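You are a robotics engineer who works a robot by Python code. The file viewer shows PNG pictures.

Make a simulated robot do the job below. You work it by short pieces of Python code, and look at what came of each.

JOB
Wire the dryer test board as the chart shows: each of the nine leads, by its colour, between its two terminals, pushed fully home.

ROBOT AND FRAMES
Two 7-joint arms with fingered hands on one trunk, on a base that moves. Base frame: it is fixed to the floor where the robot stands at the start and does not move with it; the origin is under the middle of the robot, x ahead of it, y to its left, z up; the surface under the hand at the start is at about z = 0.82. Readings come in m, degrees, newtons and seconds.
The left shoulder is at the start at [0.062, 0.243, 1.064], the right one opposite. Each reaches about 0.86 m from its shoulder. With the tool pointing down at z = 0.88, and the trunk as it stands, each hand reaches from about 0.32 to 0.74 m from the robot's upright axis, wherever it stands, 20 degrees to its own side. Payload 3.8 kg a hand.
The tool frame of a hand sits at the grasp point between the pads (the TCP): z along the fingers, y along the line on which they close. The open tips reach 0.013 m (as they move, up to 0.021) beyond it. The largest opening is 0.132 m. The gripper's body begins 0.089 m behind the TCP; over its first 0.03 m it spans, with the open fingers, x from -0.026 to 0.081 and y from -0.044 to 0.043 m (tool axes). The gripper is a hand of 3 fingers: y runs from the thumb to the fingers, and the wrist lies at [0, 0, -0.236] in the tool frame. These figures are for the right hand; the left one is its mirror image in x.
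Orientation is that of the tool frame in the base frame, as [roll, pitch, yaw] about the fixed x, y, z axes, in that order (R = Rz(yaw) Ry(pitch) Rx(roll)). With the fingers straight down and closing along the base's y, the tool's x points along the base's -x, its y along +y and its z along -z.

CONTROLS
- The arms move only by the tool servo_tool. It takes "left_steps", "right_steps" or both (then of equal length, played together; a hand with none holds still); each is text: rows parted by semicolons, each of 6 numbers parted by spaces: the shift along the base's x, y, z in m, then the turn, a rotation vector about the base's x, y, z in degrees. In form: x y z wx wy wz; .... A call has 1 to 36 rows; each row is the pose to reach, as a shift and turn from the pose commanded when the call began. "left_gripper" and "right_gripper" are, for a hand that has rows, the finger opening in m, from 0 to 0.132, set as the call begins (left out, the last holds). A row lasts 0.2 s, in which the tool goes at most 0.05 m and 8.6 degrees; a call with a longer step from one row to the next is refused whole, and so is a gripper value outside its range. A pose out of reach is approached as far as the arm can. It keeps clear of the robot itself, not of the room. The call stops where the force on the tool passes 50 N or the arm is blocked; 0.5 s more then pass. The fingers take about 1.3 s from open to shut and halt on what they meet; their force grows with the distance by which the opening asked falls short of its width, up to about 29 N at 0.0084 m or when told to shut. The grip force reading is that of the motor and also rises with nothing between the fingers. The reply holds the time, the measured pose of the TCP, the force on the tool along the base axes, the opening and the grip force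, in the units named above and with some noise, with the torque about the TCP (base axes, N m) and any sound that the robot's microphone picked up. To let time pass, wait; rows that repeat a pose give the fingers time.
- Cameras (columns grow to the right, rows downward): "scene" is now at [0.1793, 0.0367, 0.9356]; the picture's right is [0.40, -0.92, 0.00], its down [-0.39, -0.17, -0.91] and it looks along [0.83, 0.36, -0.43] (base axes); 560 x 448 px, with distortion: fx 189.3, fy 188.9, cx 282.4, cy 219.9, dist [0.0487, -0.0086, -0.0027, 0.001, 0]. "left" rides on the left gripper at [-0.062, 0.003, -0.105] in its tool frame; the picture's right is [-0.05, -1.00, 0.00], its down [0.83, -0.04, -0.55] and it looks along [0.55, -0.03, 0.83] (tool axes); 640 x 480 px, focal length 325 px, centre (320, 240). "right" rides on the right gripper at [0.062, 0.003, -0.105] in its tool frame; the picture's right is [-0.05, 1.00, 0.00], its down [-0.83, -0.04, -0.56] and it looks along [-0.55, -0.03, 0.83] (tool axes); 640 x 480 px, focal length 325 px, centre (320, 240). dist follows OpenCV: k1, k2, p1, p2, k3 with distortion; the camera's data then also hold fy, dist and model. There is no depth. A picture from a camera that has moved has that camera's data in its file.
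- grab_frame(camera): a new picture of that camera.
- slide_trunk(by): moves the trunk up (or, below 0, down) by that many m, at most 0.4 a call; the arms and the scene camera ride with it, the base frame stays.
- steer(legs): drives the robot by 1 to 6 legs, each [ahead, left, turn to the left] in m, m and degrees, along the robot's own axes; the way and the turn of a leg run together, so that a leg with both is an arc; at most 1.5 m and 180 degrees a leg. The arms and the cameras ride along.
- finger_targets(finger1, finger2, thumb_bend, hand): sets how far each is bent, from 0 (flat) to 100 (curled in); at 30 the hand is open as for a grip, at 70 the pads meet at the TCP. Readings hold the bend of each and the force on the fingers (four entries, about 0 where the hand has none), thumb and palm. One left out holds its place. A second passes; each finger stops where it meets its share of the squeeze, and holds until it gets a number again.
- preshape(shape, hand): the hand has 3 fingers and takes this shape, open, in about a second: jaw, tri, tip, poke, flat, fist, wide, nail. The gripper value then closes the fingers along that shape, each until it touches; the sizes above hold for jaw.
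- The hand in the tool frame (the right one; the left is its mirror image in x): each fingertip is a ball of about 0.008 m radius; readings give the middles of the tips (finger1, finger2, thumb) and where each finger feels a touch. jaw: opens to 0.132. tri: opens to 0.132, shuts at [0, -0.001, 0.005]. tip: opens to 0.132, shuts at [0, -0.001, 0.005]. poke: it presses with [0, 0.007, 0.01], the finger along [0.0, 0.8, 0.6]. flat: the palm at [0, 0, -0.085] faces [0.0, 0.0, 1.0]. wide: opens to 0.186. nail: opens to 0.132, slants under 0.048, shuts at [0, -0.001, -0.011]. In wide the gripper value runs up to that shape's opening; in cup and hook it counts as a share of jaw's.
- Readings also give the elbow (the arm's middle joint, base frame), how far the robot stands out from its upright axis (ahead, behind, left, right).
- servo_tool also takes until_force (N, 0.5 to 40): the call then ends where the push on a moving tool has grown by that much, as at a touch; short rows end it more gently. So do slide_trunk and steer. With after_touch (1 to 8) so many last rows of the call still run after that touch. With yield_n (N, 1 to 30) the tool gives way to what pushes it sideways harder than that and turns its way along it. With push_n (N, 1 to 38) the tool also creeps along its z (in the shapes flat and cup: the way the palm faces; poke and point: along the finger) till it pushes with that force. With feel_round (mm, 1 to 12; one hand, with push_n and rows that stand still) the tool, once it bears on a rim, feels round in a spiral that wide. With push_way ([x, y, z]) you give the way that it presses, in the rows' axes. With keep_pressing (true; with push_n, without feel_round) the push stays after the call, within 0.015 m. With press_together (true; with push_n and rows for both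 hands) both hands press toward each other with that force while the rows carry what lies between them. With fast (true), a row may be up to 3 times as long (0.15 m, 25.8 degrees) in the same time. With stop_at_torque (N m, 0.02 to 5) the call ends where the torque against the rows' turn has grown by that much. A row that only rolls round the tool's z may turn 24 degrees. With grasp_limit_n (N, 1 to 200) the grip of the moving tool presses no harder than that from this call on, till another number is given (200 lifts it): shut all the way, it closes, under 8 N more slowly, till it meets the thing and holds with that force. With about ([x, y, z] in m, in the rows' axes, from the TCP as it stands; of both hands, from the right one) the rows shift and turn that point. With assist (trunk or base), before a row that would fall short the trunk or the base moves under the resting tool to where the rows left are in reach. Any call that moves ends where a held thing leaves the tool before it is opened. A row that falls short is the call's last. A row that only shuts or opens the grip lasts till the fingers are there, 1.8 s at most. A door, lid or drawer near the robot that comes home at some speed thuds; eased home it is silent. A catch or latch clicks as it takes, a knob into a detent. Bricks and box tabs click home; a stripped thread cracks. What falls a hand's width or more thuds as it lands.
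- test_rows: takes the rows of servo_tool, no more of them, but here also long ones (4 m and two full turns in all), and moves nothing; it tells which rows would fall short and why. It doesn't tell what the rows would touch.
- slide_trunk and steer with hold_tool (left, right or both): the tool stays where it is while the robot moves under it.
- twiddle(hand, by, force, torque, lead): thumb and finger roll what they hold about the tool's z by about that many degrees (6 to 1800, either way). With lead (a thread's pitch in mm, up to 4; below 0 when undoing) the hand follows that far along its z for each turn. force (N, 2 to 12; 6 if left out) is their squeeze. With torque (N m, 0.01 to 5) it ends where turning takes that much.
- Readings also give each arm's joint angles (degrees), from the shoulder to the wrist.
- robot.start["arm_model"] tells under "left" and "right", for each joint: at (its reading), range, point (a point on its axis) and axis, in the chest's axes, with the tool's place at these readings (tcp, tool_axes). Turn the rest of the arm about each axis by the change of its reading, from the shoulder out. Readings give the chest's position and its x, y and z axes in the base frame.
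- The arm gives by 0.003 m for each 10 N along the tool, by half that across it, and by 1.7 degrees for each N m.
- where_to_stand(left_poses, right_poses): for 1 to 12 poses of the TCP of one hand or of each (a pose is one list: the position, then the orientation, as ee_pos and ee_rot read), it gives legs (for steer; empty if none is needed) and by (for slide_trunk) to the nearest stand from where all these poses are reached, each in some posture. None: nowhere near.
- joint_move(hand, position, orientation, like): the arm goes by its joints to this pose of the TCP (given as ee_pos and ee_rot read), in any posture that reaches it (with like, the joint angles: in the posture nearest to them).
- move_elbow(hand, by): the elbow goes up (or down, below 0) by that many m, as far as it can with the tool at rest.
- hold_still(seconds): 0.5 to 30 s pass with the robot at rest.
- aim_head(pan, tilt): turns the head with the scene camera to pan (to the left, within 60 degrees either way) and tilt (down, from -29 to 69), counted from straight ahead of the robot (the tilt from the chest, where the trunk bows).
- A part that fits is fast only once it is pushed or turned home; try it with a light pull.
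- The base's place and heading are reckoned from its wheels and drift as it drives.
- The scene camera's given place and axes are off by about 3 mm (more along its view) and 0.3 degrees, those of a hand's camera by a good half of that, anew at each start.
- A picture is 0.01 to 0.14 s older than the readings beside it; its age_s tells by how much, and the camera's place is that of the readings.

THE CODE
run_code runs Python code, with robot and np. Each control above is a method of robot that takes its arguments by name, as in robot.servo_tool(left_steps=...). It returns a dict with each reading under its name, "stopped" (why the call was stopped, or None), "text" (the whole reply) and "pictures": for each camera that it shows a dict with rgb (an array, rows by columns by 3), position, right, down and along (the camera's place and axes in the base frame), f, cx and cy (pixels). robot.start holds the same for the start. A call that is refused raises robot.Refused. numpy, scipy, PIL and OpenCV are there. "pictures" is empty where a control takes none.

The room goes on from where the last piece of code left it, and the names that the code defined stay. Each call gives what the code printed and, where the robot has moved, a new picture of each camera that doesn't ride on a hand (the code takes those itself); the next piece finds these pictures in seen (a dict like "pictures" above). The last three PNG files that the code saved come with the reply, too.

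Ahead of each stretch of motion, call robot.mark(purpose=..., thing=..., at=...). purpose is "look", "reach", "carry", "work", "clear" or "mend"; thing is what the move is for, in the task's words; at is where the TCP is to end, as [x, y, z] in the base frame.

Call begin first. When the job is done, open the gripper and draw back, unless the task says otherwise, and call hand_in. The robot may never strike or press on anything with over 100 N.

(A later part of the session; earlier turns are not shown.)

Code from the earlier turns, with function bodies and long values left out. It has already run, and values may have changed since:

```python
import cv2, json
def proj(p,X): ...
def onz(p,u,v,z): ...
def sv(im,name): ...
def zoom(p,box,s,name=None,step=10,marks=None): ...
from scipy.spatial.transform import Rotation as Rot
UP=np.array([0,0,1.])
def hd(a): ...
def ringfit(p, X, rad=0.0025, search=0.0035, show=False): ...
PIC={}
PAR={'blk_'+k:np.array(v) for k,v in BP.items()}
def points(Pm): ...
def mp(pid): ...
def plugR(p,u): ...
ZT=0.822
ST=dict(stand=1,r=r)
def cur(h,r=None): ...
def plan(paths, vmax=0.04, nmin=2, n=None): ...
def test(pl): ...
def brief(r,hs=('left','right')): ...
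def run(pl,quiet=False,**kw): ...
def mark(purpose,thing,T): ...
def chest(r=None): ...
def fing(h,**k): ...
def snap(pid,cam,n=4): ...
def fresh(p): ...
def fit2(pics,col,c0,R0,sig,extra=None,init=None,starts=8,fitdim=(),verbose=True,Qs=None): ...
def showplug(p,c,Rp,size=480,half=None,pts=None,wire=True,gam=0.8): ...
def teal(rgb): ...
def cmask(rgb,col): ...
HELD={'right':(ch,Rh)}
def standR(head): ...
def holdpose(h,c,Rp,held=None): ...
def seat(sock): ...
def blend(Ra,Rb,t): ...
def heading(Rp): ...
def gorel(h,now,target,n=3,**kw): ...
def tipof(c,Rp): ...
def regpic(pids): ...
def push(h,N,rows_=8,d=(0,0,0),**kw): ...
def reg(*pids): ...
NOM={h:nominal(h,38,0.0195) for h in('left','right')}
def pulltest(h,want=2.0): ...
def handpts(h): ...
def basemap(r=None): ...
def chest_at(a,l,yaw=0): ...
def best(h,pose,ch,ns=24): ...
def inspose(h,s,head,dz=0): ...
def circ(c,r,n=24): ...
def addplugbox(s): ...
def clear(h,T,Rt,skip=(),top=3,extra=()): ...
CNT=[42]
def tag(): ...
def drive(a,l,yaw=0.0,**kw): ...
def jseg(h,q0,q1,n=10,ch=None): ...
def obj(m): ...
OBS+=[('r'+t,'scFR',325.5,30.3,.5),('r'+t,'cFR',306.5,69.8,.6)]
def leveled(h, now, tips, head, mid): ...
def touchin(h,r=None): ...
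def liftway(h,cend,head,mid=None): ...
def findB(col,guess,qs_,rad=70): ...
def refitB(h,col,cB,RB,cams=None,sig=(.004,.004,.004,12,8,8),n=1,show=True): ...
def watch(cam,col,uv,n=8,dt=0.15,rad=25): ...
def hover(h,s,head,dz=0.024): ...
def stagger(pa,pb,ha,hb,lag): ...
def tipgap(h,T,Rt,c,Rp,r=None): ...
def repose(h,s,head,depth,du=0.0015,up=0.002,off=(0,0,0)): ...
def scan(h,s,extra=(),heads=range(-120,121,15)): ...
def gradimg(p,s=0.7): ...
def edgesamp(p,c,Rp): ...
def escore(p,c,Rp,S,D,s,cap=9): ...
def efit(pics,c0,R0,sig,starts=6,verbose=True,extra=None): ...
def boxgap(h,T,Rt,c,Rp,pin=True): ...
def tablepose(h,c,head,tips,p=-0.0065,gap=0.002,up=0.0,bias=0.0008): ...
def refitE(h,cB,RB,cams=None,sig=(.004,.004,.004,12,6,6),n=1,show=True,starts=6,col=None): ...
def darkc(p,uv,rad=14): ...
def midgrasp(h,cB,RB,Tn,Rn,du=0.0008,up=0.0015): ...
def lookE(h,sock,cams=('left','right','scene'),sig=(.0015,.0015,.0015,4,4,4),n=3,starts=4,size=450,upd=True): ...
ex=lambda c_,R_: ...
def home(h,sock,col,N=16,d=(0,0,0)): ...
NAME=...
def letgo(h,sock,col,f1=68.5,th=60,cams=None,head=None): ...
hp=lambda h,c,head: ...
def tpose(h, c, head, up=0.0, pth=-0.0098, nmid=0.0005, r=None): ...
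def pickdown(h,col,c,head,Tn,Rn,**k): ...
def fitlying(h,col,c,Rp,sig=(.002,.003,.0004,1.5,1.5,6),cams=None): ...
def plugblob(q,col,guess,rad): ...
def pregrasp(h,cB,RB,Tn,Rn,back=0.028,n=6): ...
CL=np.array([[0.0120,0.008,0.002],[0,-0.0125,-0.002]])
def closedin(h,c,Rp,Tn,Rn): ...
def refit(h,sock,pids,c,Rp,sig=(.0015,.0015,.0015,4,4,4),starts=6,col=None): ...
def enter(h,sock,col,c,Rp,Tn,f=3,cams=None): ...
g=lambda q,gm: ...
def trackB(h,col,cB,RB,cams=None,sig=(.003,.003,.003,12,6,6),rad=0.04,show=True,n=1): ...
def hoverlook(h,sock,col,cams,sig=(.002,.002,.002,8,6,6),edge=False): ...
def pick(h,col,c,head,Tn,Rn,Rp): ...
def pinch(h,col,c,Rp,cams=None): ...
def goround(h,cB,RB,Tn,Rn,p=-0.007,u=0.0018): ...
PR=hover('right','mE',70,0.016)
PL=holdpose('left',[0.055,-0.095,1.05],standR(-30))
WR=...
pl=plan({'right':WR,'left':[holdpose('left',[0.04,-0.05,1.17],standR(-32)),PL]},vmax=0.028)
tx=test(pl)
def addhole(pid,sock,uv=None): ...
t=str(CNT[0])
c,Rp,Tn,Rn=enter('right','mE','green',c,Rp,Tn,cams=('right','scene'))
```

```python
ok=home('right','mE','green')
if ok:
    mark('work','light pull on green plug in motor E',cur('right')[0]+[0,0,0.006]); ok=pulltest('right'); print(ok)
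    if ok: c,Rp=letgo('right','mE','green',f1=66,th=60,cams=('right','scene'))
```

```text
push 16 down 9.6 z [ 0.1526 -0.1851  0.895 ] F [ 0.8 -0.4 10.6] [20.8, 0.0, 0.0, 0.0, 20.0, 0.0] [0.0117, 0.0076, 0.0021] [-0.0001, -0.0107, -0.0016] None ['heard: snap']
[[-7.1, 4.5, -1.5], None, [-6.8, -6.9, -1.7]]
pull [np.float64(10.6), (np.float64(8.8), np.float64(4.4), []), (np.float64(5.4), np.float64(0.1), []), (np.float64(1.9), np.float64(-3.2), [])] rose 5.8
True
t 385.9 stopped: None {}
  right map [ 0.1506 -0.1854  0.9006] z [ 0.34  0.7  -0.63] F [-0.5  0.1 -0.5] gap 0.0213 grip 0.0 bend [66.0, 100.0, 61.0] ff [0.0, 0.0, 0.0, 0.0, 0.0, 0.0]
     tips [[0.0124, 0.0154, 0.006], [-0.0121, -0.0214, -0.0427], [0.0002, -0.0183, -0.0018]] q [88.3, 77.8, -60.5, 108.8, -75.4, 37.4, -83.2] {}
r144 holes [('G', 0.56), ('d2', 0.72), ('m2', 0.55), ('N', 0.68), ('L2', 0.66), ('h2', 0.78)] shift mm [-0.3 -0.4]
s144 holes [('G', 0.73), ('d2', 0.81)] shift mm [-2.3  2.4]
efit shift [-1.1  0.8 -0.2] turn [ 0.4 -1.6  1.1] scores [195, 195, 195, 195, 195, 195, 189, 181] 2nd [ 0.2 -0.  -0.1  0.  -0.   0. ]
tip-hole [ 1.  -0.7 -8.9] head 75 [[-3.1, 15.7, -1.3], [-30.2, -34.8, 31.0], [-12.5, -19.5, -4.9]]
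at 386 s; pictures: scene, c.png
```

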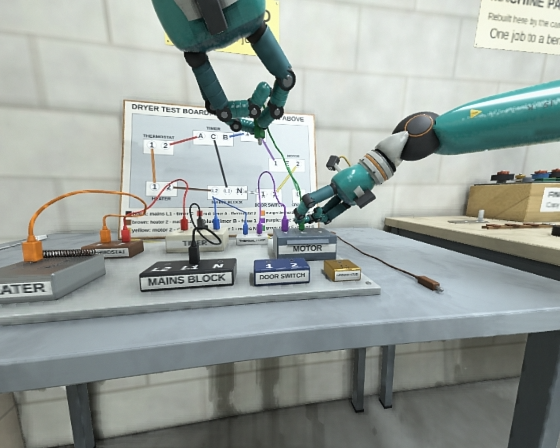

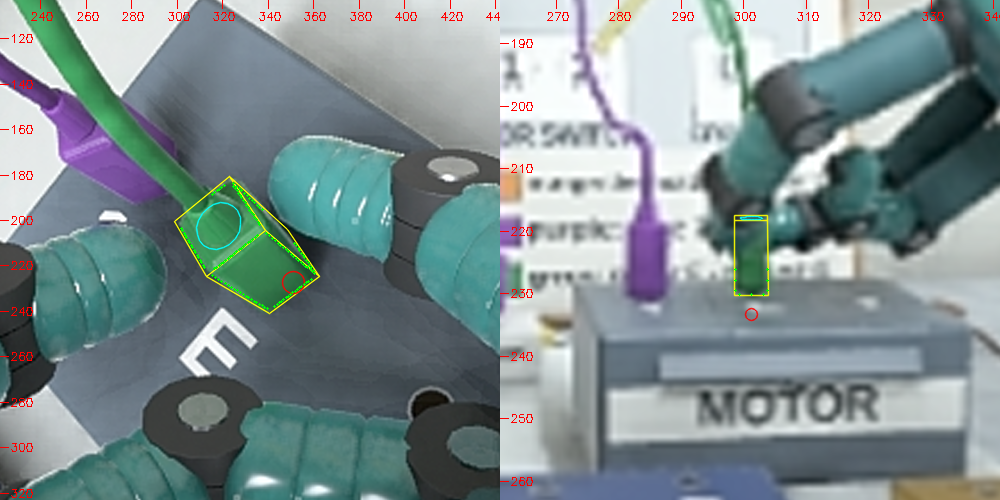

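```python
TR,RR=cur('right')
WR=[(TR+[-0.002,-0.010,0.005],RR),(TR+[-0.012,-0.04,0.028],RR),hp('right',[0.10,-0.29,0.965],88),hp('right',[0.075,-0.33,0.985],100)]
pR=plan({'right':WR},vmax=0.035)['right']
for hl in(-30,-15,0): print(hl,clear('left',*holdpose('left',seat('G'),standR(hl)),top=3),best('left',holdpose('left',seat('G'),standR(hl)),chest(),40))
PL=hover('left','G',-12,0.016); pL=plan({'left':[(PL[0]+[0.0,0.02,0.06],PL[1]),PL]},vmax=0.026)['left']
pl=stagger(pR,pL,'right','left',4); tx=test(pl); print(len(pR),len(pL),tx); print([clear('right',*p,top=1)[0] for p in pR][:5]); print([round(float(np.linalg.norm(a[0]-b[0])),2) for a,b in zip(pl['left'],pl['right'])])
if tx.startswith('every'):
    mark('carry','green lead to ground G',PL[0]); r=run(pl)
    c,Rp,Tn,Rn=hoverlook('left','G','green',('left','right','scene'),sig=(.003,.003,.003,12,12,8)); t=str(CNT[0])
    sv(np.hstack([np.asarray(mp('r'+t)['rgb']).astype(np.uint8),np.asarray(mp('l'+t)['rgb']).astype(np.uint8)]),'a.png')
```

```text
-30 [('G/th', 7), ('door/f2m', 11), ('board/f2m', 26)] (21, [132, 23, -102, 118, -142, 77, 52], 1.15)
-15 [('G/th', 7), ('door/f1m', 15), ('board/f2m', 27)] (31, [138, 13, -103, 110, -129, 84, 64], 1.17)
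0 [('G/th', 7), ('door/f1m', 21), ('board/f2m', 28)] (27, [142, 5, -104, 99, -116, 88, 70], 1.18)
8 11 every row is in reach
left fingertips at the last pose, as now bent (base frame): [[0.459, 0.043, 0.895], [0.416, 0.007, 0.916], [0.449, 0.021, 0.899]]
right fingertips at the last pose, as now bent (base frame): [[0.518, -0.069, 0.987], [0.48, -0.116, 1.011], [0.483, -0.076, 0.994]]
[('plug_mE/f1', -4), ('plug_mE/f1', 16), ('wire_mE/f1', 41), ('motor/th', 64), ('motor/th', 84)]
[0.2, 0.2, 0.2, 0.21, 0.21, 0.21, 0.2, 0.19, 0.17, 0.16, 0.15, 0.14, 0.15, 0.15, 0.16]
t 389.3 stopped: None {"left joints allow a turn about the tool's z of": [250.0, -150.0], "right joints allow a turn about the tool's z of": [320.0, -60.0]}
  >> left joints allow a turn about the tool's z of: [250.0, -150.0]
  >> right joints allow a turn about the tool's z of: [320.0, -60.0]
  right map [ 0.0744 -0.3335  0.9874] z [ 0.01  0.79 -0.61] F [-0.2  0.8  0.1] gap 0.0213 grip 0.0 bend [66.0, 100.0, 61.0] ff [0.0, 0.0, 0.0, 0.1, 0.0, 0.2]
     tips [[0.0124, 0.0154, 0.006], [-0.0121, -0.0214, -0.0427], [0.0002, -0.0183, -0.0018]] q [77.2, 93.7, -41.6, 94.1, -34.3, 75.1, -137.7] {}
  left map [ 0.0392 -0.221   0.8925] z [ 0.78 -0.09 -0.62] F [-0.2  0.5 -0.3] gap 0.0092 grip 9.1 bend [71.0, 100.0, 61.0] ff [8.6, 0.0, 0.0, 0.0, 8.7, 0.0]
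     tips [[-0.0124, 0.0064, 0.0027], [0.0119, -0.0223, -0.0438], [0.0005, -0.0117, -0.0068]] q [132.4, 15.1, -93.2, 109.3, -129.6, 93.3, 56.3] {'left_touch': [[-0.0092, 0.0034, 0.0007], None, [-0.0038, -0.0084, -0.0005]]}
   off target mm [-1.9  1.   1.2] deg 0.19
   off target mm [ 0.6 -1.6  3. ] deg 0.23
l145 holes [('G', 0.72), ('d2', 0.78), ('m2', 0.85)] shift mm [-1.7  1. ]
r145 holes [('G', 0.82), ('d2', 0.8), ('d1', 0.8), ('m2', 0.78), ('N', 0.85)] shift mm [-0.7  2.2]
s145 holes [('d2', 0.56), ('h2', 0.59)] shift mm [-1.9  0.9]
  prior [ 3.  -2.8 17.9] [-0.005 -0.002 -1.   ]
green shift [ 0.   0.1 -0.3] turn [3.3 0.6 3.5] sd [0.3 0.1 0.2] [1.  0.6 0.7] n [(73, 174), (36, 53), (0, 0)] rms 0.43 {}
  colour fit [ 3.3 -4.3 17.9] [-0.009 -0.063 -0.998]
efit shift [ 0.5 -0.2 -0.2] turn [-1.4 -0.3 -0.6] scores [222, 222, 165, 137] 2nd [ 0.  0.  0.  0. -0.  0.]
  edge fit [ 3.5 -3.9 17.4] [-0.011 -0.052 -0.999]
  use [ 3.4 -4.1 17.6] [-0.01  -0.057 -0.998] head -15 [[-3.6, -6.4, 3.4], None, [-3.6, 6.6, 2.5]]
at 389 s; pictures: scene, f.png, a.png
```

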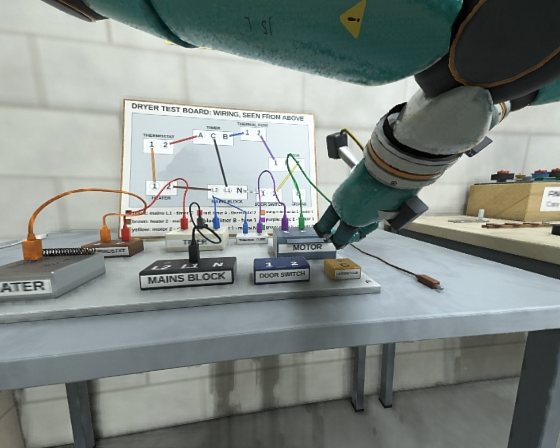

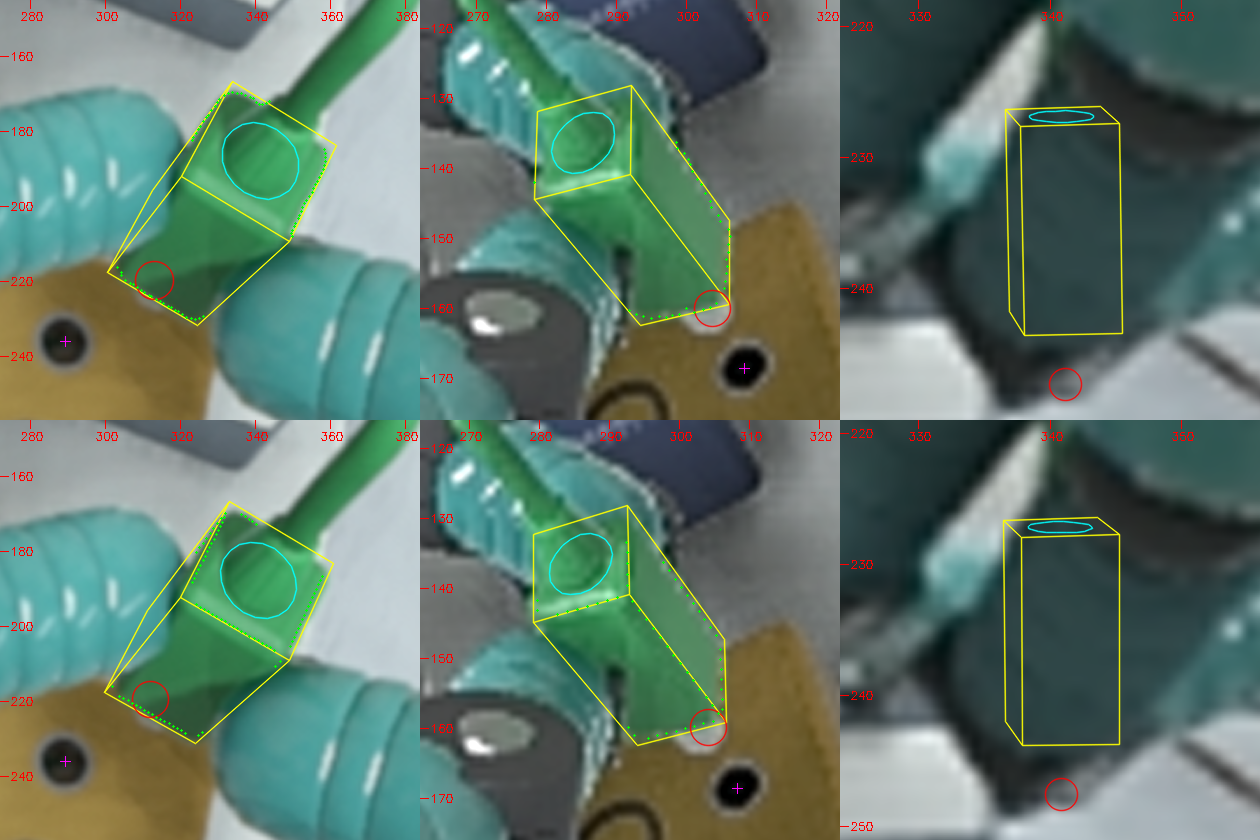

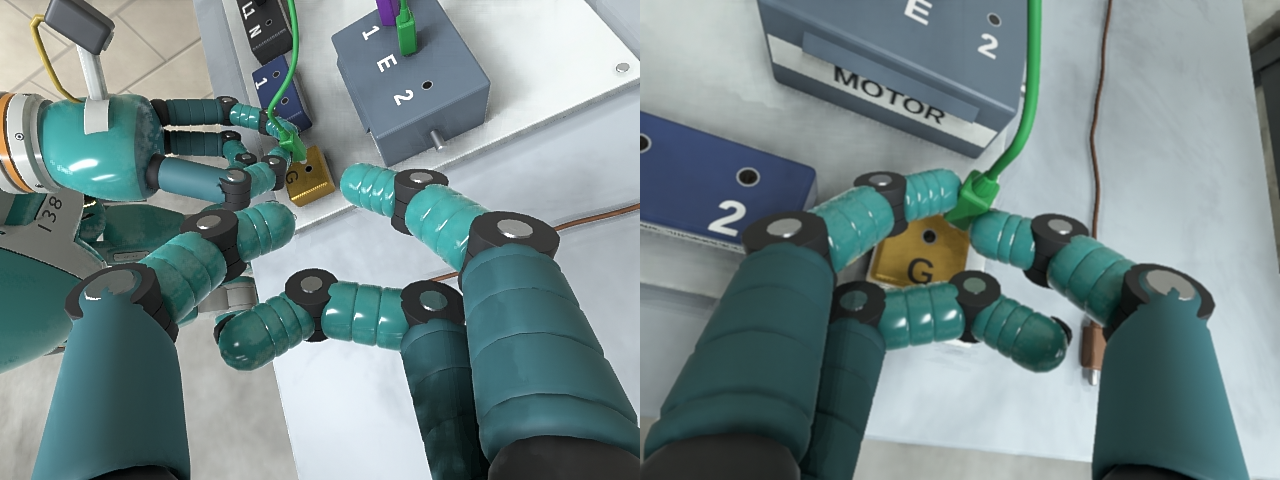

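```python
c,Rp,Tn,Rn=enter('left','G','green',c+[-0.0003,0,0],Rp,Tn,f=2.5)
HELD['left']=(Rn.T@(c-Tn),Rn.T@Rp)
if (tipof(c,Rp)-points(PAR)['G'])[2]<-0.0015:
    mark('work','press green plug home in ground G',cur('left')[0]+[0,0,-0.008])
    r=push('left',9,5); print(touchin('left'))
    c,Rp,Tn,Rn=lookE('left','G',cams=('left','right'),sig=(.002,.002,.002,6,6,6),starts=6,n=1); print(touchin('left'),clear('left',Tn,Rn))
```

```text
align mm [ -3.1   4.1 -14.6] tilt [ 3.3 -0.6  0. ]
went down 7.7 stopped in row 6 (le [ 0.2  0.5 -1. ] [9.3, 0.1, 0.0, 0.1, 8.5, 0.0] [[-0.0124, 0.0064, 0.0027], [0.0119, -0.0223, -0.0438], [0.0005, -0.0117, -0.0068]]
l146 holes [('d2', 0.74)] shift mm [-2.1  0.6]
r146 holes [('d2', 0.8), ('d1', 0.8), ('m2', 0.78), ('N', 0.84)] shift mm [-0.7  2.2]
efit shift [-0.2 -0.1 -0.4] turn [-1.5  2.7  0.1] scores [210, 209, 200, 199] 2nd [ 0.1  0.1 -0.1  0.2  0.   0.2]
  tip-hole mm [ 0.3  1.  -3.6] prior [-1.1  1.2 -3.9] axis [ 0.046 -0.014 -0.999] head -13.2
[[-2.6, -6.4, 2.7], None, [-3.7, 7.3, 2.6]] [('G/th', 5), ('door/f1m', 16), ('board/th', 26)]
push 9 down 5.1 z [ 0.0343 -0.2169  0.8637] F [-1.1  1.1  5.6] [6.5, 0.1, 0.0, 0.1, 4.4, 0.0] [-0.0114, 0.0038, 0.0014] [0.0002, -0.0192, 0.0012] None []
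[[-2.2, -2.5, -0.8], None, [-1.4, 11.3, 0.4]]
l147 holes [('d2', 0.74)] shift mm [-3.1  0.5]
r147 holes [('d2', 0.82), ('d1', 0.84), ('m2', 0.79), ('N', 0.83)] shift mm [-0.6  2.2]
efit shift [-1.6  1.9 -3.5] turn [-17.   -5.2  -6.1] scores [211, 209, 207, 191, 191, 189] 2nd [-0.  -0.1  0.1 -0.  -0.  -0.2]
  tip-hole mm [ 0.6  0.2 -6.3] prior [-0.5  0.3 -8.2] axis [-0.031  0.098 -0.995] head 3.9
[[0.1, -5.1, 1.4], None, [-0.2, 7.8, 6.5]] [('G/th', 8), ('door/f1m', 19), ('board/th', 29)]
at 394 s; pictures: scene, f.png
```

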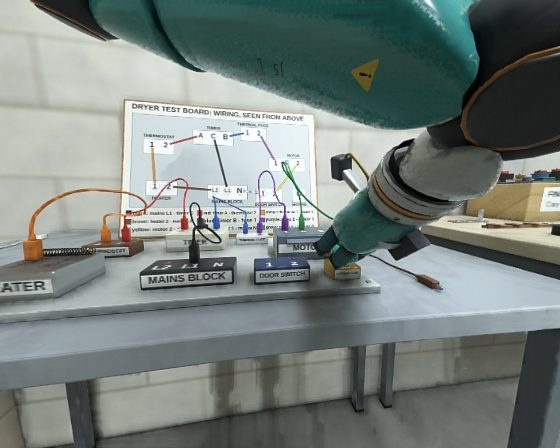

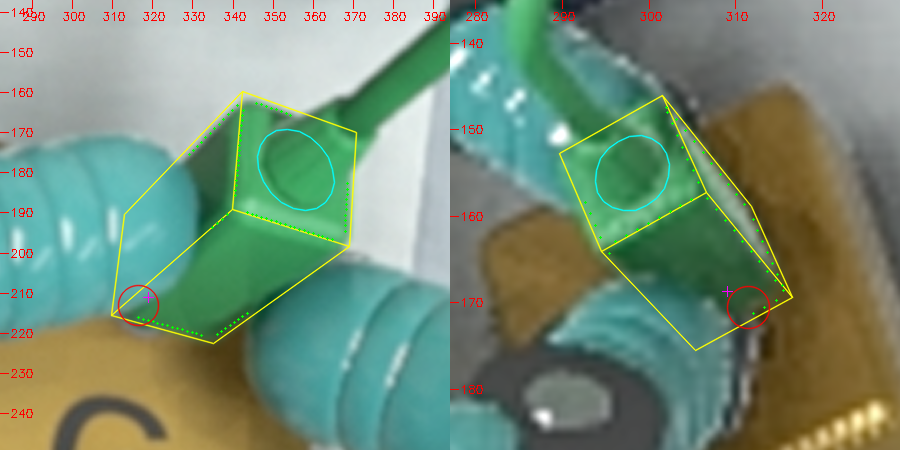

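```python
def repinch(h,sock,col,c,Rp,Tn,Rn,f1=67,th=59,dhead=0,cams=None,p=-0.0065,u=0.0005):
    o='left' if h=='right' else 'right'; cams=cams or (h,o)
    mark('mend','re-pinch %s plug in %s'%(col,NAME[sock]),cur(h)[0]+[0,0,0.006])
    r=fing(h,finger1=f1,thumb_bend=th); HELD[h]=(Rn.T@(c-Tn),Rn.T@Rp)
    c,Rp,Tn,Rn=lookE(h,sock,cams=cams,sig=(.002,.003,.003,15,6,6),starts=6); return c,Rp,Tn,Rn
def recentre(h,sock,c,Rp,Tn,Rn,head=None,p=-0.0065,u=0.0005):
    X=points(PAR)[sock]; head=heading(Rp) if head is None else head; Ru=standR(head); cu=np.r_[(c[:2]+X[:2])/2,c[2]]
    Rt=holdpose(h,cu,Ru,NOM[h])[1]; mid=(CL*[1 if h=='right' else -1,1,1]).mean(0); T=cu+Ru@np.array([p,0,u])-Rt@mid
    print([tipgap(h,Tn+(T-Tn)*f,blend(Rn,Rt,f),c,Rp).tolist() for f in(0,.33,.66,1)],clear(h,T+[0,0,-0.008],Rt)); return T,Rt
c,Rp,Tn,Rn=repinch('left','G','green',c,Rp,Tn,Rn)
G_=recentre('left','G',c,Rp,Tn,Rn,head=heading(Rp)-6); print((G_[0]-Tn)*1e3,Rot.from_matrix(G_[1]@Rn.T).as_rotvec(degrees=True))
```

```text
t 394.7 stopped: None {}
  left map [ 0.0357 -0.2172  0.8625] z [ 0.79 -0.06 -0.61] F [-0.   0.6 -0.2] gap 0.0213 grip 0.1 bend [67.0, 100.0, 60.0] ff [0.0, 0.1, 0.0, 0.0, 0.0, 0.0]
     tips [[-0.0129, 0.0133, 0.0051], [0.0119, -0.0223, -0.0438], [0.0001, -0.02, -0.0019]] q [130.7, 12.1, -96.3, 107.9, -130.9, 94.3, 56.6] {}
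l148 holes [('d2', 0.72)] shift mm [-2.4  1. ]
r148 holes [('d2', 0.79), ('d1', 0.83), ('m2', 0.79), ('N', 0.88)] shift mm [-0.8  2.1]
efit shift [-1.9 -0.8  1.7] turn [0.2 1.  1.6] scores [310, 310, 300, 296, 296, 296] 2nd [ 0. -0.  0.  0.  0. -0.]
  tip-hole mm [ 0.2 -0.2 -5.9] prior [ 1.5 -0.1 -7.9] axis [-0.017  0.071 -0.997] head 3.7
[[5.6, 1.9], [5.5, 2.3], [5.2, 2.9], [4.9, 3.4]] [('G/th', 7), ('door/f1m', 23), ('board/f2m', 27)]
[ 4.2672852  -3.22380106  7.20280566] [-2.82928149 -0.40809642 14.69079138]
at 395 s; pictures: scene, f.png
```

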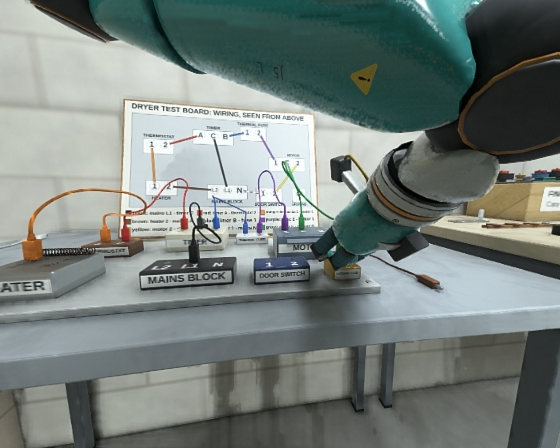

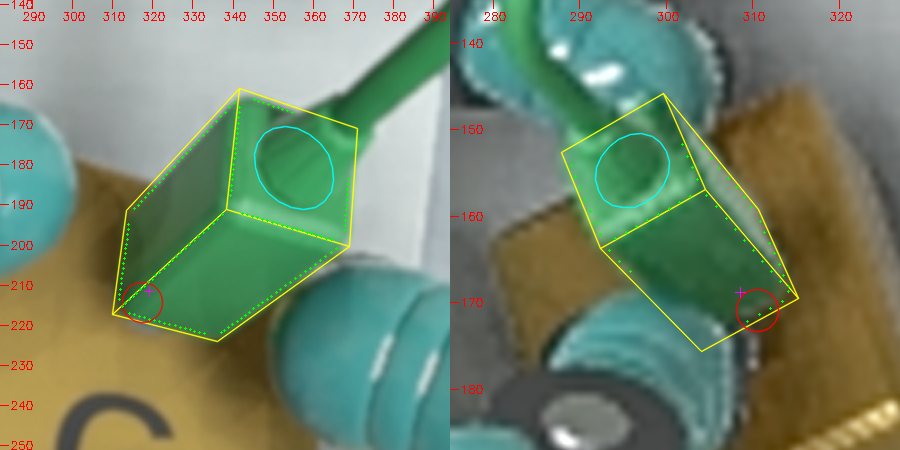

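```python
r=gorel('left',(Tn,Rn),G_,4,quiet=True); print(r['stopped'])
r=fing('left',finger1=80,thumb_bend=64.5)
HELD['left']=(G_[1].T@(c-G_[0]),G_[1].T@blend(Rp,standR(heading(Rp)-6),0.7))
c,Rp,Tn,Rn=lookE('left','G',cams=('left','right'),sig=(.002,.002,.002,8,5,5),starts=6,n=1); print(touchin('left'))
if r['left_gripper_force']>12 and r['left_finger_gap']>0.006:
    ok=home('left','G','green')
    if ok:
        mark('work','light pull on green plug in ground G',cur('left')[0]+[0,0,0.006]); ok=pulltest('left'); print(ok)
        if ok: c,Rp=letgo('left','G','green',f1=65,th=58,cams=('left','right'))
```

```text
move mm [ 4.3 -3.2  7.2] turn [-2.8 -0.4 14.7]
None
t 397.2 stopped: None {}
  left map [ 0.0387 -0.2203  0.8702] z [ 0.79  0.12 -0.61] F [-0.7 -1.3  0.8] gap 0.0083 grip 14.3 bend [72.0, 100.0, 64.0] ff [13.7, 0.1, 0.0, 0.1, 14.6, 0.1]
     tips [[-0.0118, 0.0065, 0.0015], [0.0119, -0.0223, -0.0438], [-0.0004, -0.0142, -0.0008]] q [132.9, 5.9, -95.5, 97.6, -122.6, 99.7, 65.0] {'left_touch': [[-0.0094, 0.0011, 0.0013], None, [-0.0033, -0.0091, -0.0007]]}
l149 holes [('d2', 0.74), ('d1', 0.73), ('m2', 0.86)] shift mm [-2.5  1.1]
r149 holes [('d2', 0.78), ('d1', 0.8), ('m2', 0.78), ('N', 0.87)] shift mm [-0.5  2.3]
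efit shift [-0.8  0.5  0.6] turn [-0.7  0.4 -0.9] scores [160, 155, 154, 154, 154, 153] 2nd [ 1.2  0.3 -0.7 -0.5 -0.1  0. ]
  tip-hole mm [-0.1 -0.9 -5.9] prior [ 0.4 -0.7 -6.7] axis [ 0.006  0.04  -0.999] head 0.2
[[-6.0, -6.4, -1.2], None, [-6.6, 5.6, -0.5]]
push 16 down 9.9 z [ 0.0393 -0.2198  0.8603] F [-0.   0.5 11.1] [20.5, 0.1, 0.0, 0.0, 17.6, 0.0] [-0.0118, 0.0046, 0.0008] [0.0003, -0.0153, -0.0036] None ['heard: snap']
[[-7.0, -6.1, 0.8], None, [-7.8, 5.8, 0.4]]
pull [np.float64(11.1), (np.float64(9.1), np.float64(-0.2), []), (np.float64(1.7), np.float64(0.2), []), (np.float64(2.0), np.float64(-1.6), [])] rose 5.8
True
t 402.9 stopped: None {}
  left map [ 0.0378 -0.2195  0.8685] z [ 0.79  0.12 -0.6 ] F [-0.1 -0.6  1.1] gap 0.0279 grip 0.0 bend [64.0, 100.0, 58.0] ff [0.0, 0.0, 0.0, 0.1, 0.0, 0.0]
     tips [[-0.0121, 0.0167, 0.0052], [0.0119, -0.0223, -0.0438], [-0.0001, -0.0243, -0.001]] q [132.7, 5.8, -95.6, 97.7, -122.7, 99.8, 65.2] {}
l150 holes [('d2', 0.75), ('d1', 0.73), ('m2', 0.86)] shift mm [-2.9  0.5]
r150 holes [('d2', 0.8), ('d1', 0.8), ('m2', 0.78), ('N', 0.85)] shift mm [-0.4  2. ]
efit shift [ 0.1 -1.   0.6] turn [ 4.4  2.2 -0.2] scores [269, 266, 265, 265, 264, 264, 254, 182] 2nd [ 0.5  0.1 -0.3 -0.1 -0.1  0. ]
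tip-hole [  0.2   1.  -10.1] head -4 [[-3.8, -19.3, 1.8], [-30.0, 34.3, 32.5], [-11.9, 22.3, -6.4]]
at 403 s; pictures: scene, f.png, c.png
```

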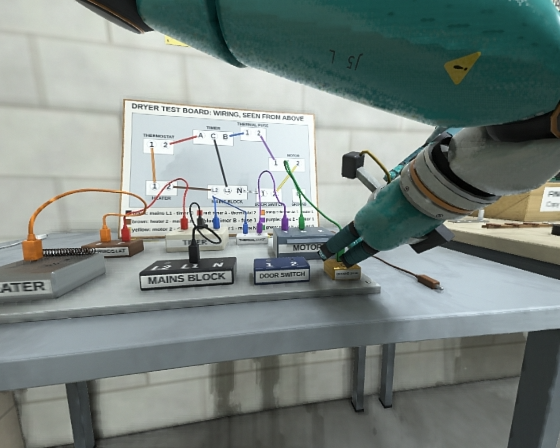

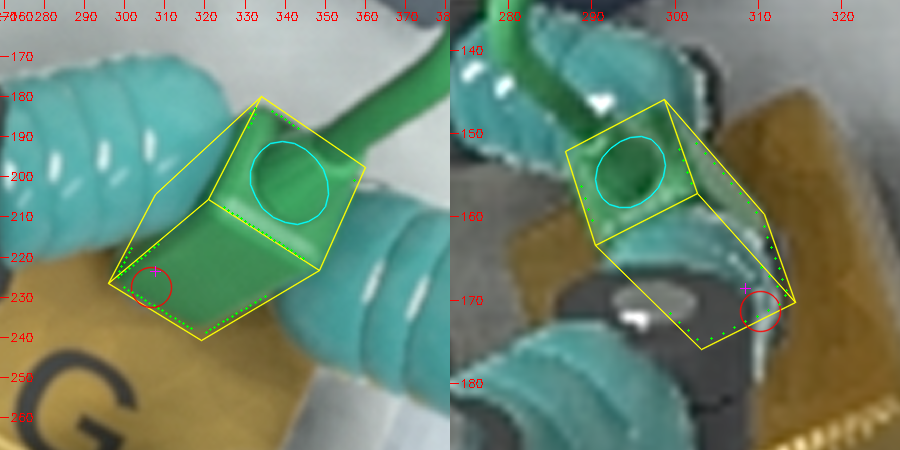

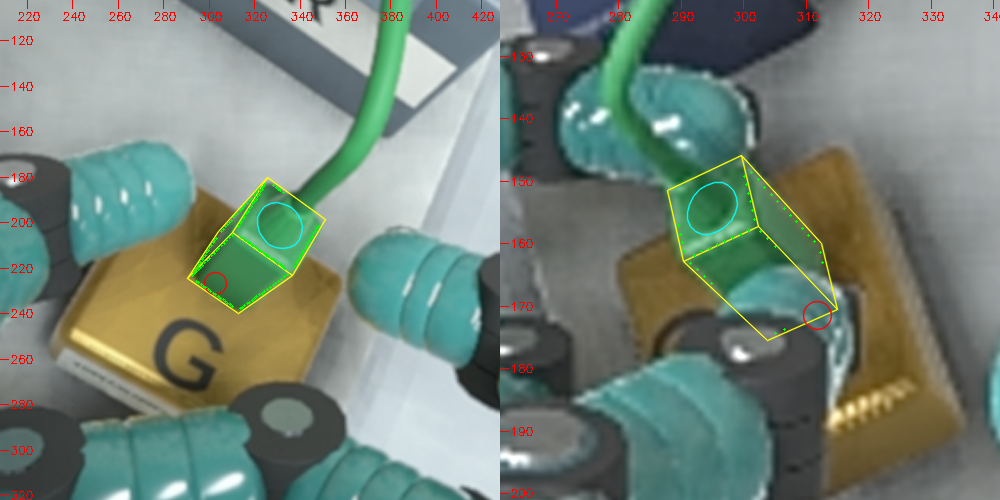

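```python
def carve(col,pids,box,res=0.003,need=None,dil=1):
    g=np.stack(np.meshgrid(*[np.arange(box[2*i],box[2*i+1],res) for i in range(3)],indexing='ij'),-1).reshape(-1,3); yes=np.zeros(len(g),int); no=np.zeros(len(g),int)
    for pid in pids:
        q=mp(pid); m=cv2.dilate((cmask(q['rgb'],col)>0.3).astype(np.uint8),np.ones((2*dil+1,)*2,np.uint8)); tl=cv2.dilate((teal(q['rgb'])>0).astype(np.uint8),np.ones((9,9),np.uint8)); uv=proj(q,g).round().astype(int); H,W=m.shape
        ins=(uv[:,0]>=0)&(uv[:,0]<W)&(uv[:,1]>=0)&(uv[:,1]<H); u=np.clip(uv[:,0],0,W-1); v=np.clip(uv[:,1],0,H-1); y=ins&(m[v,u]>0); yes+=y; no+=ins&~y&(tl[v,u]==0)
    return g[(yes>=(need or 2))&(no==0)]
RED=carve('red',['l141','s141','s140','s144'],(0.15,0.385,0.03,0.24,0.9,1.05),need=3)
print(len(RED),RED.min(0),RED.max(0))
for z in np.arange(0.9,1.02,0.015):
    m=np.abs(RED[:,2]-z)<0.002
    if m.any(): P=RED[m]; P=P[np.argsort(P[:,1])]; print(round(z,3),P[0].round(3),P[-1].round(3))
sv(np.hstack([zoom(mp('l141'),(20,50,340,290),2.5,step=20),zoom(mp('s141'),(0,150,200,300),4,step=20)]),'a.png')
```

```text
868 [0.15  0.069 0.9  ] [0.384 0.174 0.993]
0.9 [0.24  0.069 0.9  ] [0.21  0.174 0.9  ]
0.915 [0.237 0.075 0.915] [0.207 0.171 0.915]
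0.93 [0.237 0.075 0.93 ] [0.264 0.147 0.93 ]
0.945 [0.15  0.09  0.945] [0.297 0.147 0.945]
0.96 [0.291 0.138 0.96 ] [0.297 0.144 0.96 ]
0.975 [0.264 0.075 0.975] [0.3   0.135 0.975]
0.99 [0.309 0.108 0.99 ] [0.309 0.12  0.99 ]
at 403 s; pictures: a.png
```

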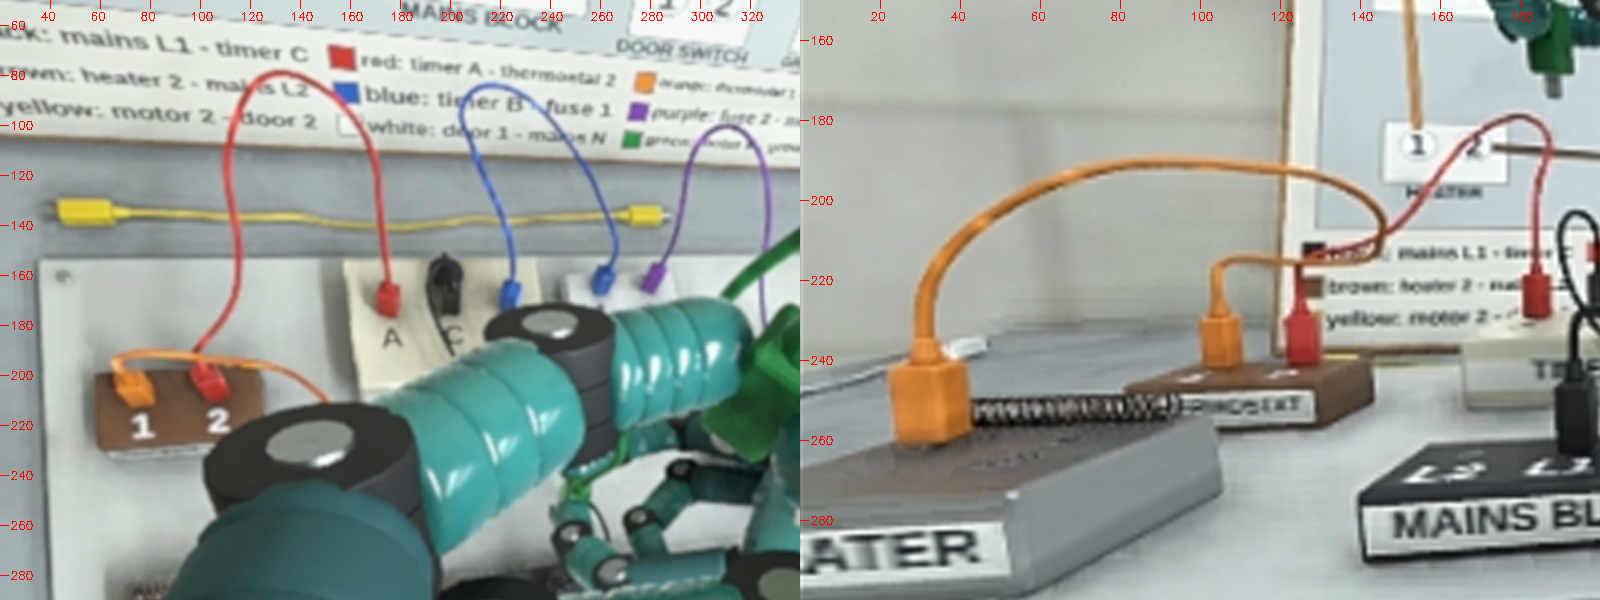

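```python
import inspect
t=tag()
for c_ in('left','right','scene'): snap(c_[0]+t,c_,3)
qs=reg('l'+t,'r'+t,'s'+t)
sv(np.asarray(qs[0]['rgb']).astype(np.uint8),'a.png'); sv(np.asarray(qs[1]['rgb']).astype(np.uint8),'b.png'); sv(cv2.resize(np.asarray(qs[2]['rgb']).astype(np.uint8),None,fx=2,fy=2,interpolation=cv2.INTER_CUBIC),'c.png')
print(t,basemap(),cur('left')[0],cur('right')[0]); print({k:v.round(4) for k,v in points(PAR).items()})
```

```text
l151 holes [('d2', 0.75), ('d1', 0.73), ('m2', 0.86)] shift mm [-2.9  0.5]
r151 holes [('d2', 0.8), ('d1', 0.8), ('m2', 0.78), ('N', 0.85)] shift mm [-0.4  2. ]
s151 holes [('d2', 0.74), ('h2', 0.61)] shift mm [-1.6  0.4]
151 (np.float64(-0.4206881657691596), np.float64(-0.07137202769159576), np.float64(-0.2862833617342222)) [ 0.03778882 -0.21951756  0.8685    ] [ 0.07542518 -0.3343553   0.9879    ]
{'G': array([ 0.0455, -0.2203,  0.8529]), 'd2': array([ 0.0454, -0.1431,  0.8588]), 'd1': array([ 0.0454, -0.1071,  0.8588]), 'm2': array([ 0.1554, -0.2212,  0.8829]), 'mE': array([ 0.1554, -0.1852,  0.8829]), 'm1': array([ 0.1554, -0.1492,  0.8829]), 'f2': array([ 0.2604, -0.0982,  0.8548]), 'f1': array([ 0.2604, -0.0622,  0.8548]), 'N': array([ 0.0554, -0.036 ,  0.8588]), 'L1': array([0.0554, 0.    , 0.8588]), 'L2': array([0.0554, 0.0361, 0.8588]), 'h2': array([0.0655, 0.1622, 0.8669]), 'h1': array([0.0655, 0.1982, 0.8669]), 'tB': array([0.2404, 0.0039, 0.8728]), 'tC': array([0.2404, 0.0399, 0.8728]), 'tA': array([0.2404, 0.0759, 0.8728]), 's2': array([0.2003, 0.172 , 0.859 ]), 's1': array([0.2003, 0.208 , 0.859 ]), 'cFR': array([ 0.    , -0.2596,  0.8319]), 'scFR': array([ 0.0113, -0.2482,  0.8329]), 'cFL': array([0.    , 0.2596, 0.8319]), 'scFL': array([0.0113, 0.2482, 0.8329]), 'cBR': array([ 0.2988, -0.2596,  0.8319]), 'scBR':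 array([ 0.2874, -0.2482,  0.8329]), 'cBL': array([0.2988, 0.2596, 0.8319]), 'scBL': array([0.2874, 0.2482, 0.8329])}
at 403 s; pictures: a.png, b.png, c.png
```

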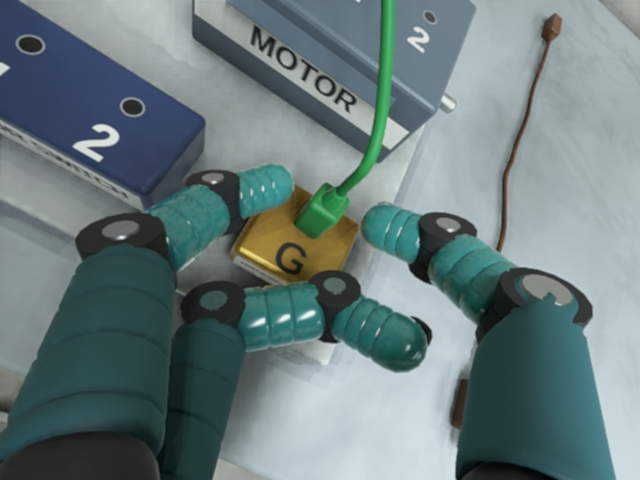

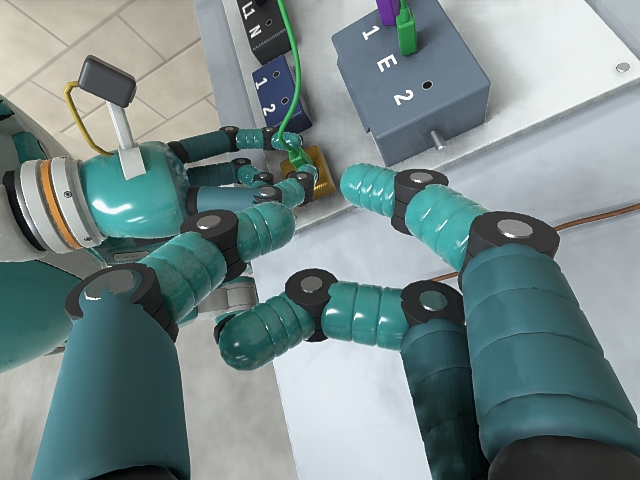

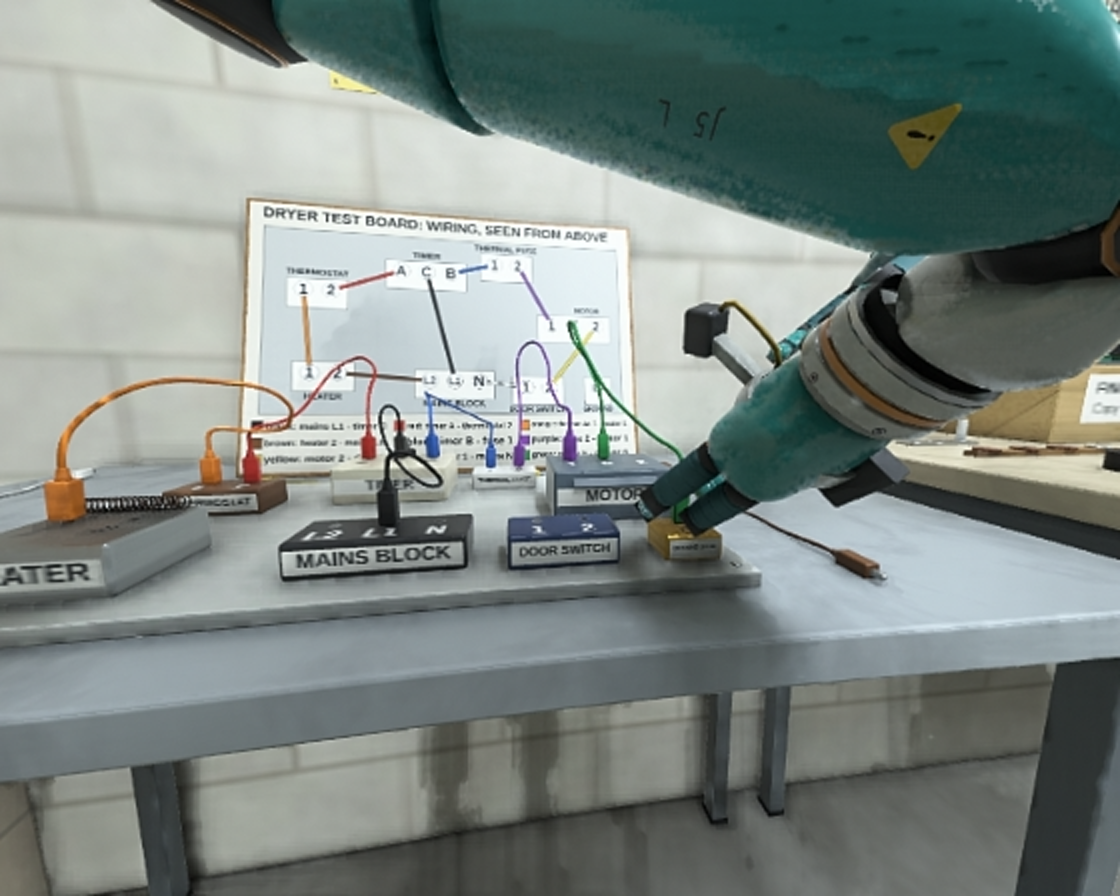

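```python
for h in('left','right'):
    scan(h,'h2',(),range(-120,121,15)); scan(h,'L2',(),range(-120,121,15)); scan(h,'L2',('h2',),range(-120,121,15)); scan(h,'h2',('L2',),range(-120,121,15))
t=str(CNT[0])
GR=carve('green',['l'+t,'r'+t,'s'+t],(0.0,0.22,-0.28,-0.1,0.88,1.06),need=2)
print(len(GR),GR.min(0),GR.max(0))
for z in np.arange(0.9,1.05,0.015):
    m=np.abs(GR[:,2]-z)<0.002
    if m.any(): P=GR[m]; P=P[np.argsort(P[:,0])]; print(round(z,3),P[0].round(3),P[-1].round(3))
print([k for k in PIC if k[1:].isdigit() and int(k[1:])>138])
```

```text
left h2 () -120:-12(plug_h1/f2) -105:-14(plug_h1/f2) -90:-14(plug_h1/f2m) -75:-6(plug_h1/f2m) -60:-8(plug_h1/f1m) -45:-14(plug_h1/f1m) -30:-12(plug_h1/f1m) -15:-3(plug_h1/f1m) 0:4(plug_h1/f1) 15:8(coil/th) 30:5(coil/th) 45:3(coil/th) 60:2(coil/th) 75:1(coil/th) 90:1(coil/th) 105:1(coil/th) 120:2(coil/f2)
left L2 () -120:10(mains/th) -105:10(mains/th) -90:10(mains/th) -75:10(mains/th) -60:10(mains/th) -45:10(mains/th) -30:5(plug_L1/thm) -15:-1(plug_L1/thm) 0:-8(wire_L1/thm) 15:-14(wire_L1/thm) 30:-7(wire_L1/thm) 45:-6(plug_L1/f2) 60:-12(plug_L1/f2) 75:-14(plug_L1/f2) 90:-14(plug_L1/f2m) 105:-6(plug_L1/f2m) 120:-8(plug_L1/f1m)
left L2 ('h2',) -120:3(wire_h2/lamp) -105:2(wire_h2/lamp) -90:6(wire_h2/palm) -75:10(mains/th) -60:10(mains/th) -45:10(mains/th) -30:5(plug_L1/thm) -15:-1(plug_L1/thm) 0:-8(wire_L1/thm) 15:-14(wire_L1/thm) 30:-7(wire_L1/thm) 45:-6(plug_L1/f2) 60:-12(plug_L1/f2) 75:-14(plug_L1/f2) 90:-14(plug_L1/f2m) 105:-6(plug_L1/f2m) 120:-8(plug_L1/f1m)
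left h2 ('L2',) -120:-12(plug_h1/f2) -105:-14(plug_h1/f2) -90:-14(plug_h1/f2m) -75:-6(plug_h1/f2m) -60:-8(plug_h1/f1m) -45:-14(plug_h1/f1m) -30:-12(plug_h1/f1m) -15:-3(plug_h1/f1m) 0:4(plug_h1/f1) 15:8(coil/th) 30:5(coil/th) 45:3(coil/th) 60:2(coil/th) 75:1(coil/th) 90:1(coil/th) 105:1(coil/th) 120:2(coil/f2)
right h2 () -120:-8(plug_h1/f1m) -105:-6(plug_h1/f2m) -90:-14(plug_h1/f2m) -75:-14(plug_h1/f2) -60:-12(plug_h1/f2) -45:-6(plug_h1/f2) -30:-7(wire_h1/thm) -15:-14(wire_h1/thm) 0:-8(wire_h1/thm) 15:-1(plug_h1/thm) 30:5(plug_h1/thm) 45:4(coil/f1) 60:3(coil/f1) 75:1(coil/f1) 90:0(coil/f1) 105:0(coil/f1) 120:0(coil/f1)
right L2 () -120:10(mains/th) -105:10(mains/th) -90:10(mains/th) -75:9(wire_h1/lamp) -60:10(mains/th) -45:10(mains/th) -30:10(mains/th) -15:9(plug_L1/f1) 0:4(plug_L1/f1) 15:-3(plug_L1/f1m) 30:-12(plug_L1/f1m) 45:-14(plug_L1/f1m) 60:-8(plug_L1/f1m) 75:-6(plug_L1/f2m) 90:-14(plug_L1/f2m) 105:-14(plug_L1/f2) 120:-12(plug_L1/f2)
right L2 ('h2',) -120:10(mains/th) -105:7(wire_h2/palm) -90:7(wire_h2/palm) -75:-10(wire_h2/lamp) -60:10(mains/th) -45:10(mains/th) -30:10(mains/th) -15:9(plug_L1/f1) 0:4(plug_L1/f1) 15:-3(plug_L1/f1m) 30:-12(plug_L1/f1m) 45:-14(plug_L1/f1m) 60:-8(plug_L1/f1m) 75:-6(plug_L1/f2m) 90:-14(plug_L1/f2m) 105:-14(plug_L1/f2) 120:-12(plug_L1/f2)
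right h2 ('L2',) -120:-8(plug_h1/f1m) -105:-6(plug_h1/f2m) -90:-14(plug_h1/f2m) -75:-14(plug_h1/f2) -60:-12(plug_h1/f2) -45:-6(plug_h1/f2) -30:-7(wire_h1/thm) -15:-14(wire_h1/thm) 0:-8(wire_h1/thm) 15:-1(plug_h1/thm) 30:5(plug_h1/thm) 45:4(coil/f1) 60:3(coil/f1) 75:1(coil/f1) 90:0(coil/f1) 105:0(coil/f1) 120:0(coil/f1)
694 [ 0.006 -0.232  0.88 ] [ 0.165 -0.1    0.958]
0.9 [ 0.042 -0.22   0.901] [ 0.162 -0.178  0.901]
0.915 [ 0.057 -0.214  0.916] [ 0.159 -0.181  0.916]
0.93 [ 0.078 -0.196  0.931] [ 0.153 -0.208  0.931]
0.945 [ 0.081 -0.181  0.946] [ 0.087 -0.163  0.946]
['r139', 's139', 'r140', 's140', 'l141', 'r141', 's141', 'r142', 'l142', 's142', 'r143', 's143', 'r144', 's144', 'l145', 'r145', 's145', 'l146', 'r146', 'l147', 'r147', 'l148', 'r148', 'l149', 'r149', 'l150', 'r150', 'l151', 'r151', 's151']
at 403 s; pictures: none, as the robot has not moved
```

```python
qs,ql=fresh(mp('s151')),fresh(mp('l151'))
g=onz(qs,428,281,ZT+0.0053); print(g)
cb,Rb=fit2([qs,ql],'brown',g,plugR(hd(180),UP),(.006,.006,.0004,1,1,10)); hb=np.degrees(np.arctan2(Rb[1,0],Rb[0,0]))%360; print(cb,hb)
sv(np.hstack([showplug(qs,cb,Rb,450,half=25),showplug(ql,cb,Rb,450,half=60)]),'c.png')
print('far',onz(ql,552,27,ZT+0.005))
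ch=chest()
for l_ in(-0.20,-0.23,-0.26):
    B=np.array([0.0,l_,1.275])+hd(35)*0.045-[0,0,0.267]
    print(l_,best('right',hp('right',[0.0,l_,1.275],35),ch),best('left',hp('left',B,-70),ch),best('left',hp('left',B-hd(-70)*0.1,-70),ch))
for D in(0.40,0.44,0.47):
    for bl in(0.12,0.16):
        ch=chest_at(-D,bl); o_=[best('left',inspose('left','h2',10),ch,40),best('right',inspose('right','L2',-15),ch,40),best('right',inspose('right','L2',-30),ch,40),best('left',tpose('left',(0.0647,0.4762),187),ch,40)]
        print(D,bl,o_)
```

```text
[ 0.0122335  -0.34500597  0.8273    ]
brown shift [-2.5  2.  -2.6] turn [-0.2 -0.2 -0.5] sd [0.3 0.5 0.5] [1.  1.  1.3] n [(39, 49), (55, 92)] rms 0.36 {}
[ 0.01470563 -0.3470274   0.82473806] 179.54834685890347
far [ 0.36990717 -0.34657094  0.827     ]
-0.2 (20, [145, 80, -46, 118, -79, 95, -10], 1.25) (17, [96, 42, -41, 127, -120, 77, -27], 1.01) (3, [85, 56, -28, 141, -109, 77, -29], 1.0)
-0.23 (20, [142, 85, -43, 118, -77, 94, -15], 1.24) (20, [98, 36, -43, 123, -123, 79, -26], 1.01) (5, [92, 54, -37, 139, -113, 75, -24], 1.03)
-0.26 (22, [141, 90, -43, 118, -74, 93, -20], 1.23) (24, [105, 36, -51, 119, -123, 73, -21], 1.05) (7, [94, 47, -39, 136, -117, 79, -22], 1.02)
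0.4 0.12 [(17, [143, 27, -111, 127, -114, 94, 87], 1.22), (12, [143, 29, -114, 131, -113, 95, 93], 1.22), (19, [144, 24, -114, 120, -100, 95, 97], 1.22), (14, [118, 69, -109, 73, -56, 101, -34], 1.13)]
0.4 0.16 [(21, [144, 21, -109, 120, -111, 93, 85], 1.22), (6, [141, 36, -116, 137, -118, 96, 93], 1.22), (17, [143, 30, -116, 127, -104, 96, 98], 1.22), (15, [118, 67, -107, 76, -55, 100, -28], 1.13)]
0.44 0.12 [(22, [140, 30, -110, 121, -118, 93, 79], 1.21), (18, [139, 33, -113, 125, -118, 94, 84], 1.21), (20, [142, 26, -114, 114, -103, 95, 90], 1.21), (11, [118, 61, -113, 58, -53, 103, -41], 1.12)]
0.44 0.16 [(23, [141, 24, -109, 114, -115, 92, 78], 1.2), (12, [138, 40, -115, 131, -122, 95, 84], 1.21), (19, [141, 33, -116, 121, -108, 95, 90], 1.21), (12, [118, 59, -111, 61, -52, 102, -36], 1.12)]
0.47 0.12 [(24, [138, 32, -111, 116, -120, 90, 74], 1.2), (22, [137, 35, -112, 121, -120, 93, 78], 1.2), (21, [140, 28, -115, 110, -106, 93, 84], 1.2), (7, [116, 52, -117, 41, -50, 107, -49], 1.11)]
0.47 0.16 [(24, [139, 25, -109, 110, -117, 90, 73], 1.2), (17, [136, 42, -114, 126, -125, 93, 77], 1.2), (20, [139, 35, -115, 116, -110, 94, 85], 1.2), (9, [118, 51, -115, 46, -49, 106, -43], 1.11)]
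at 403 s; pictures: c.png
```

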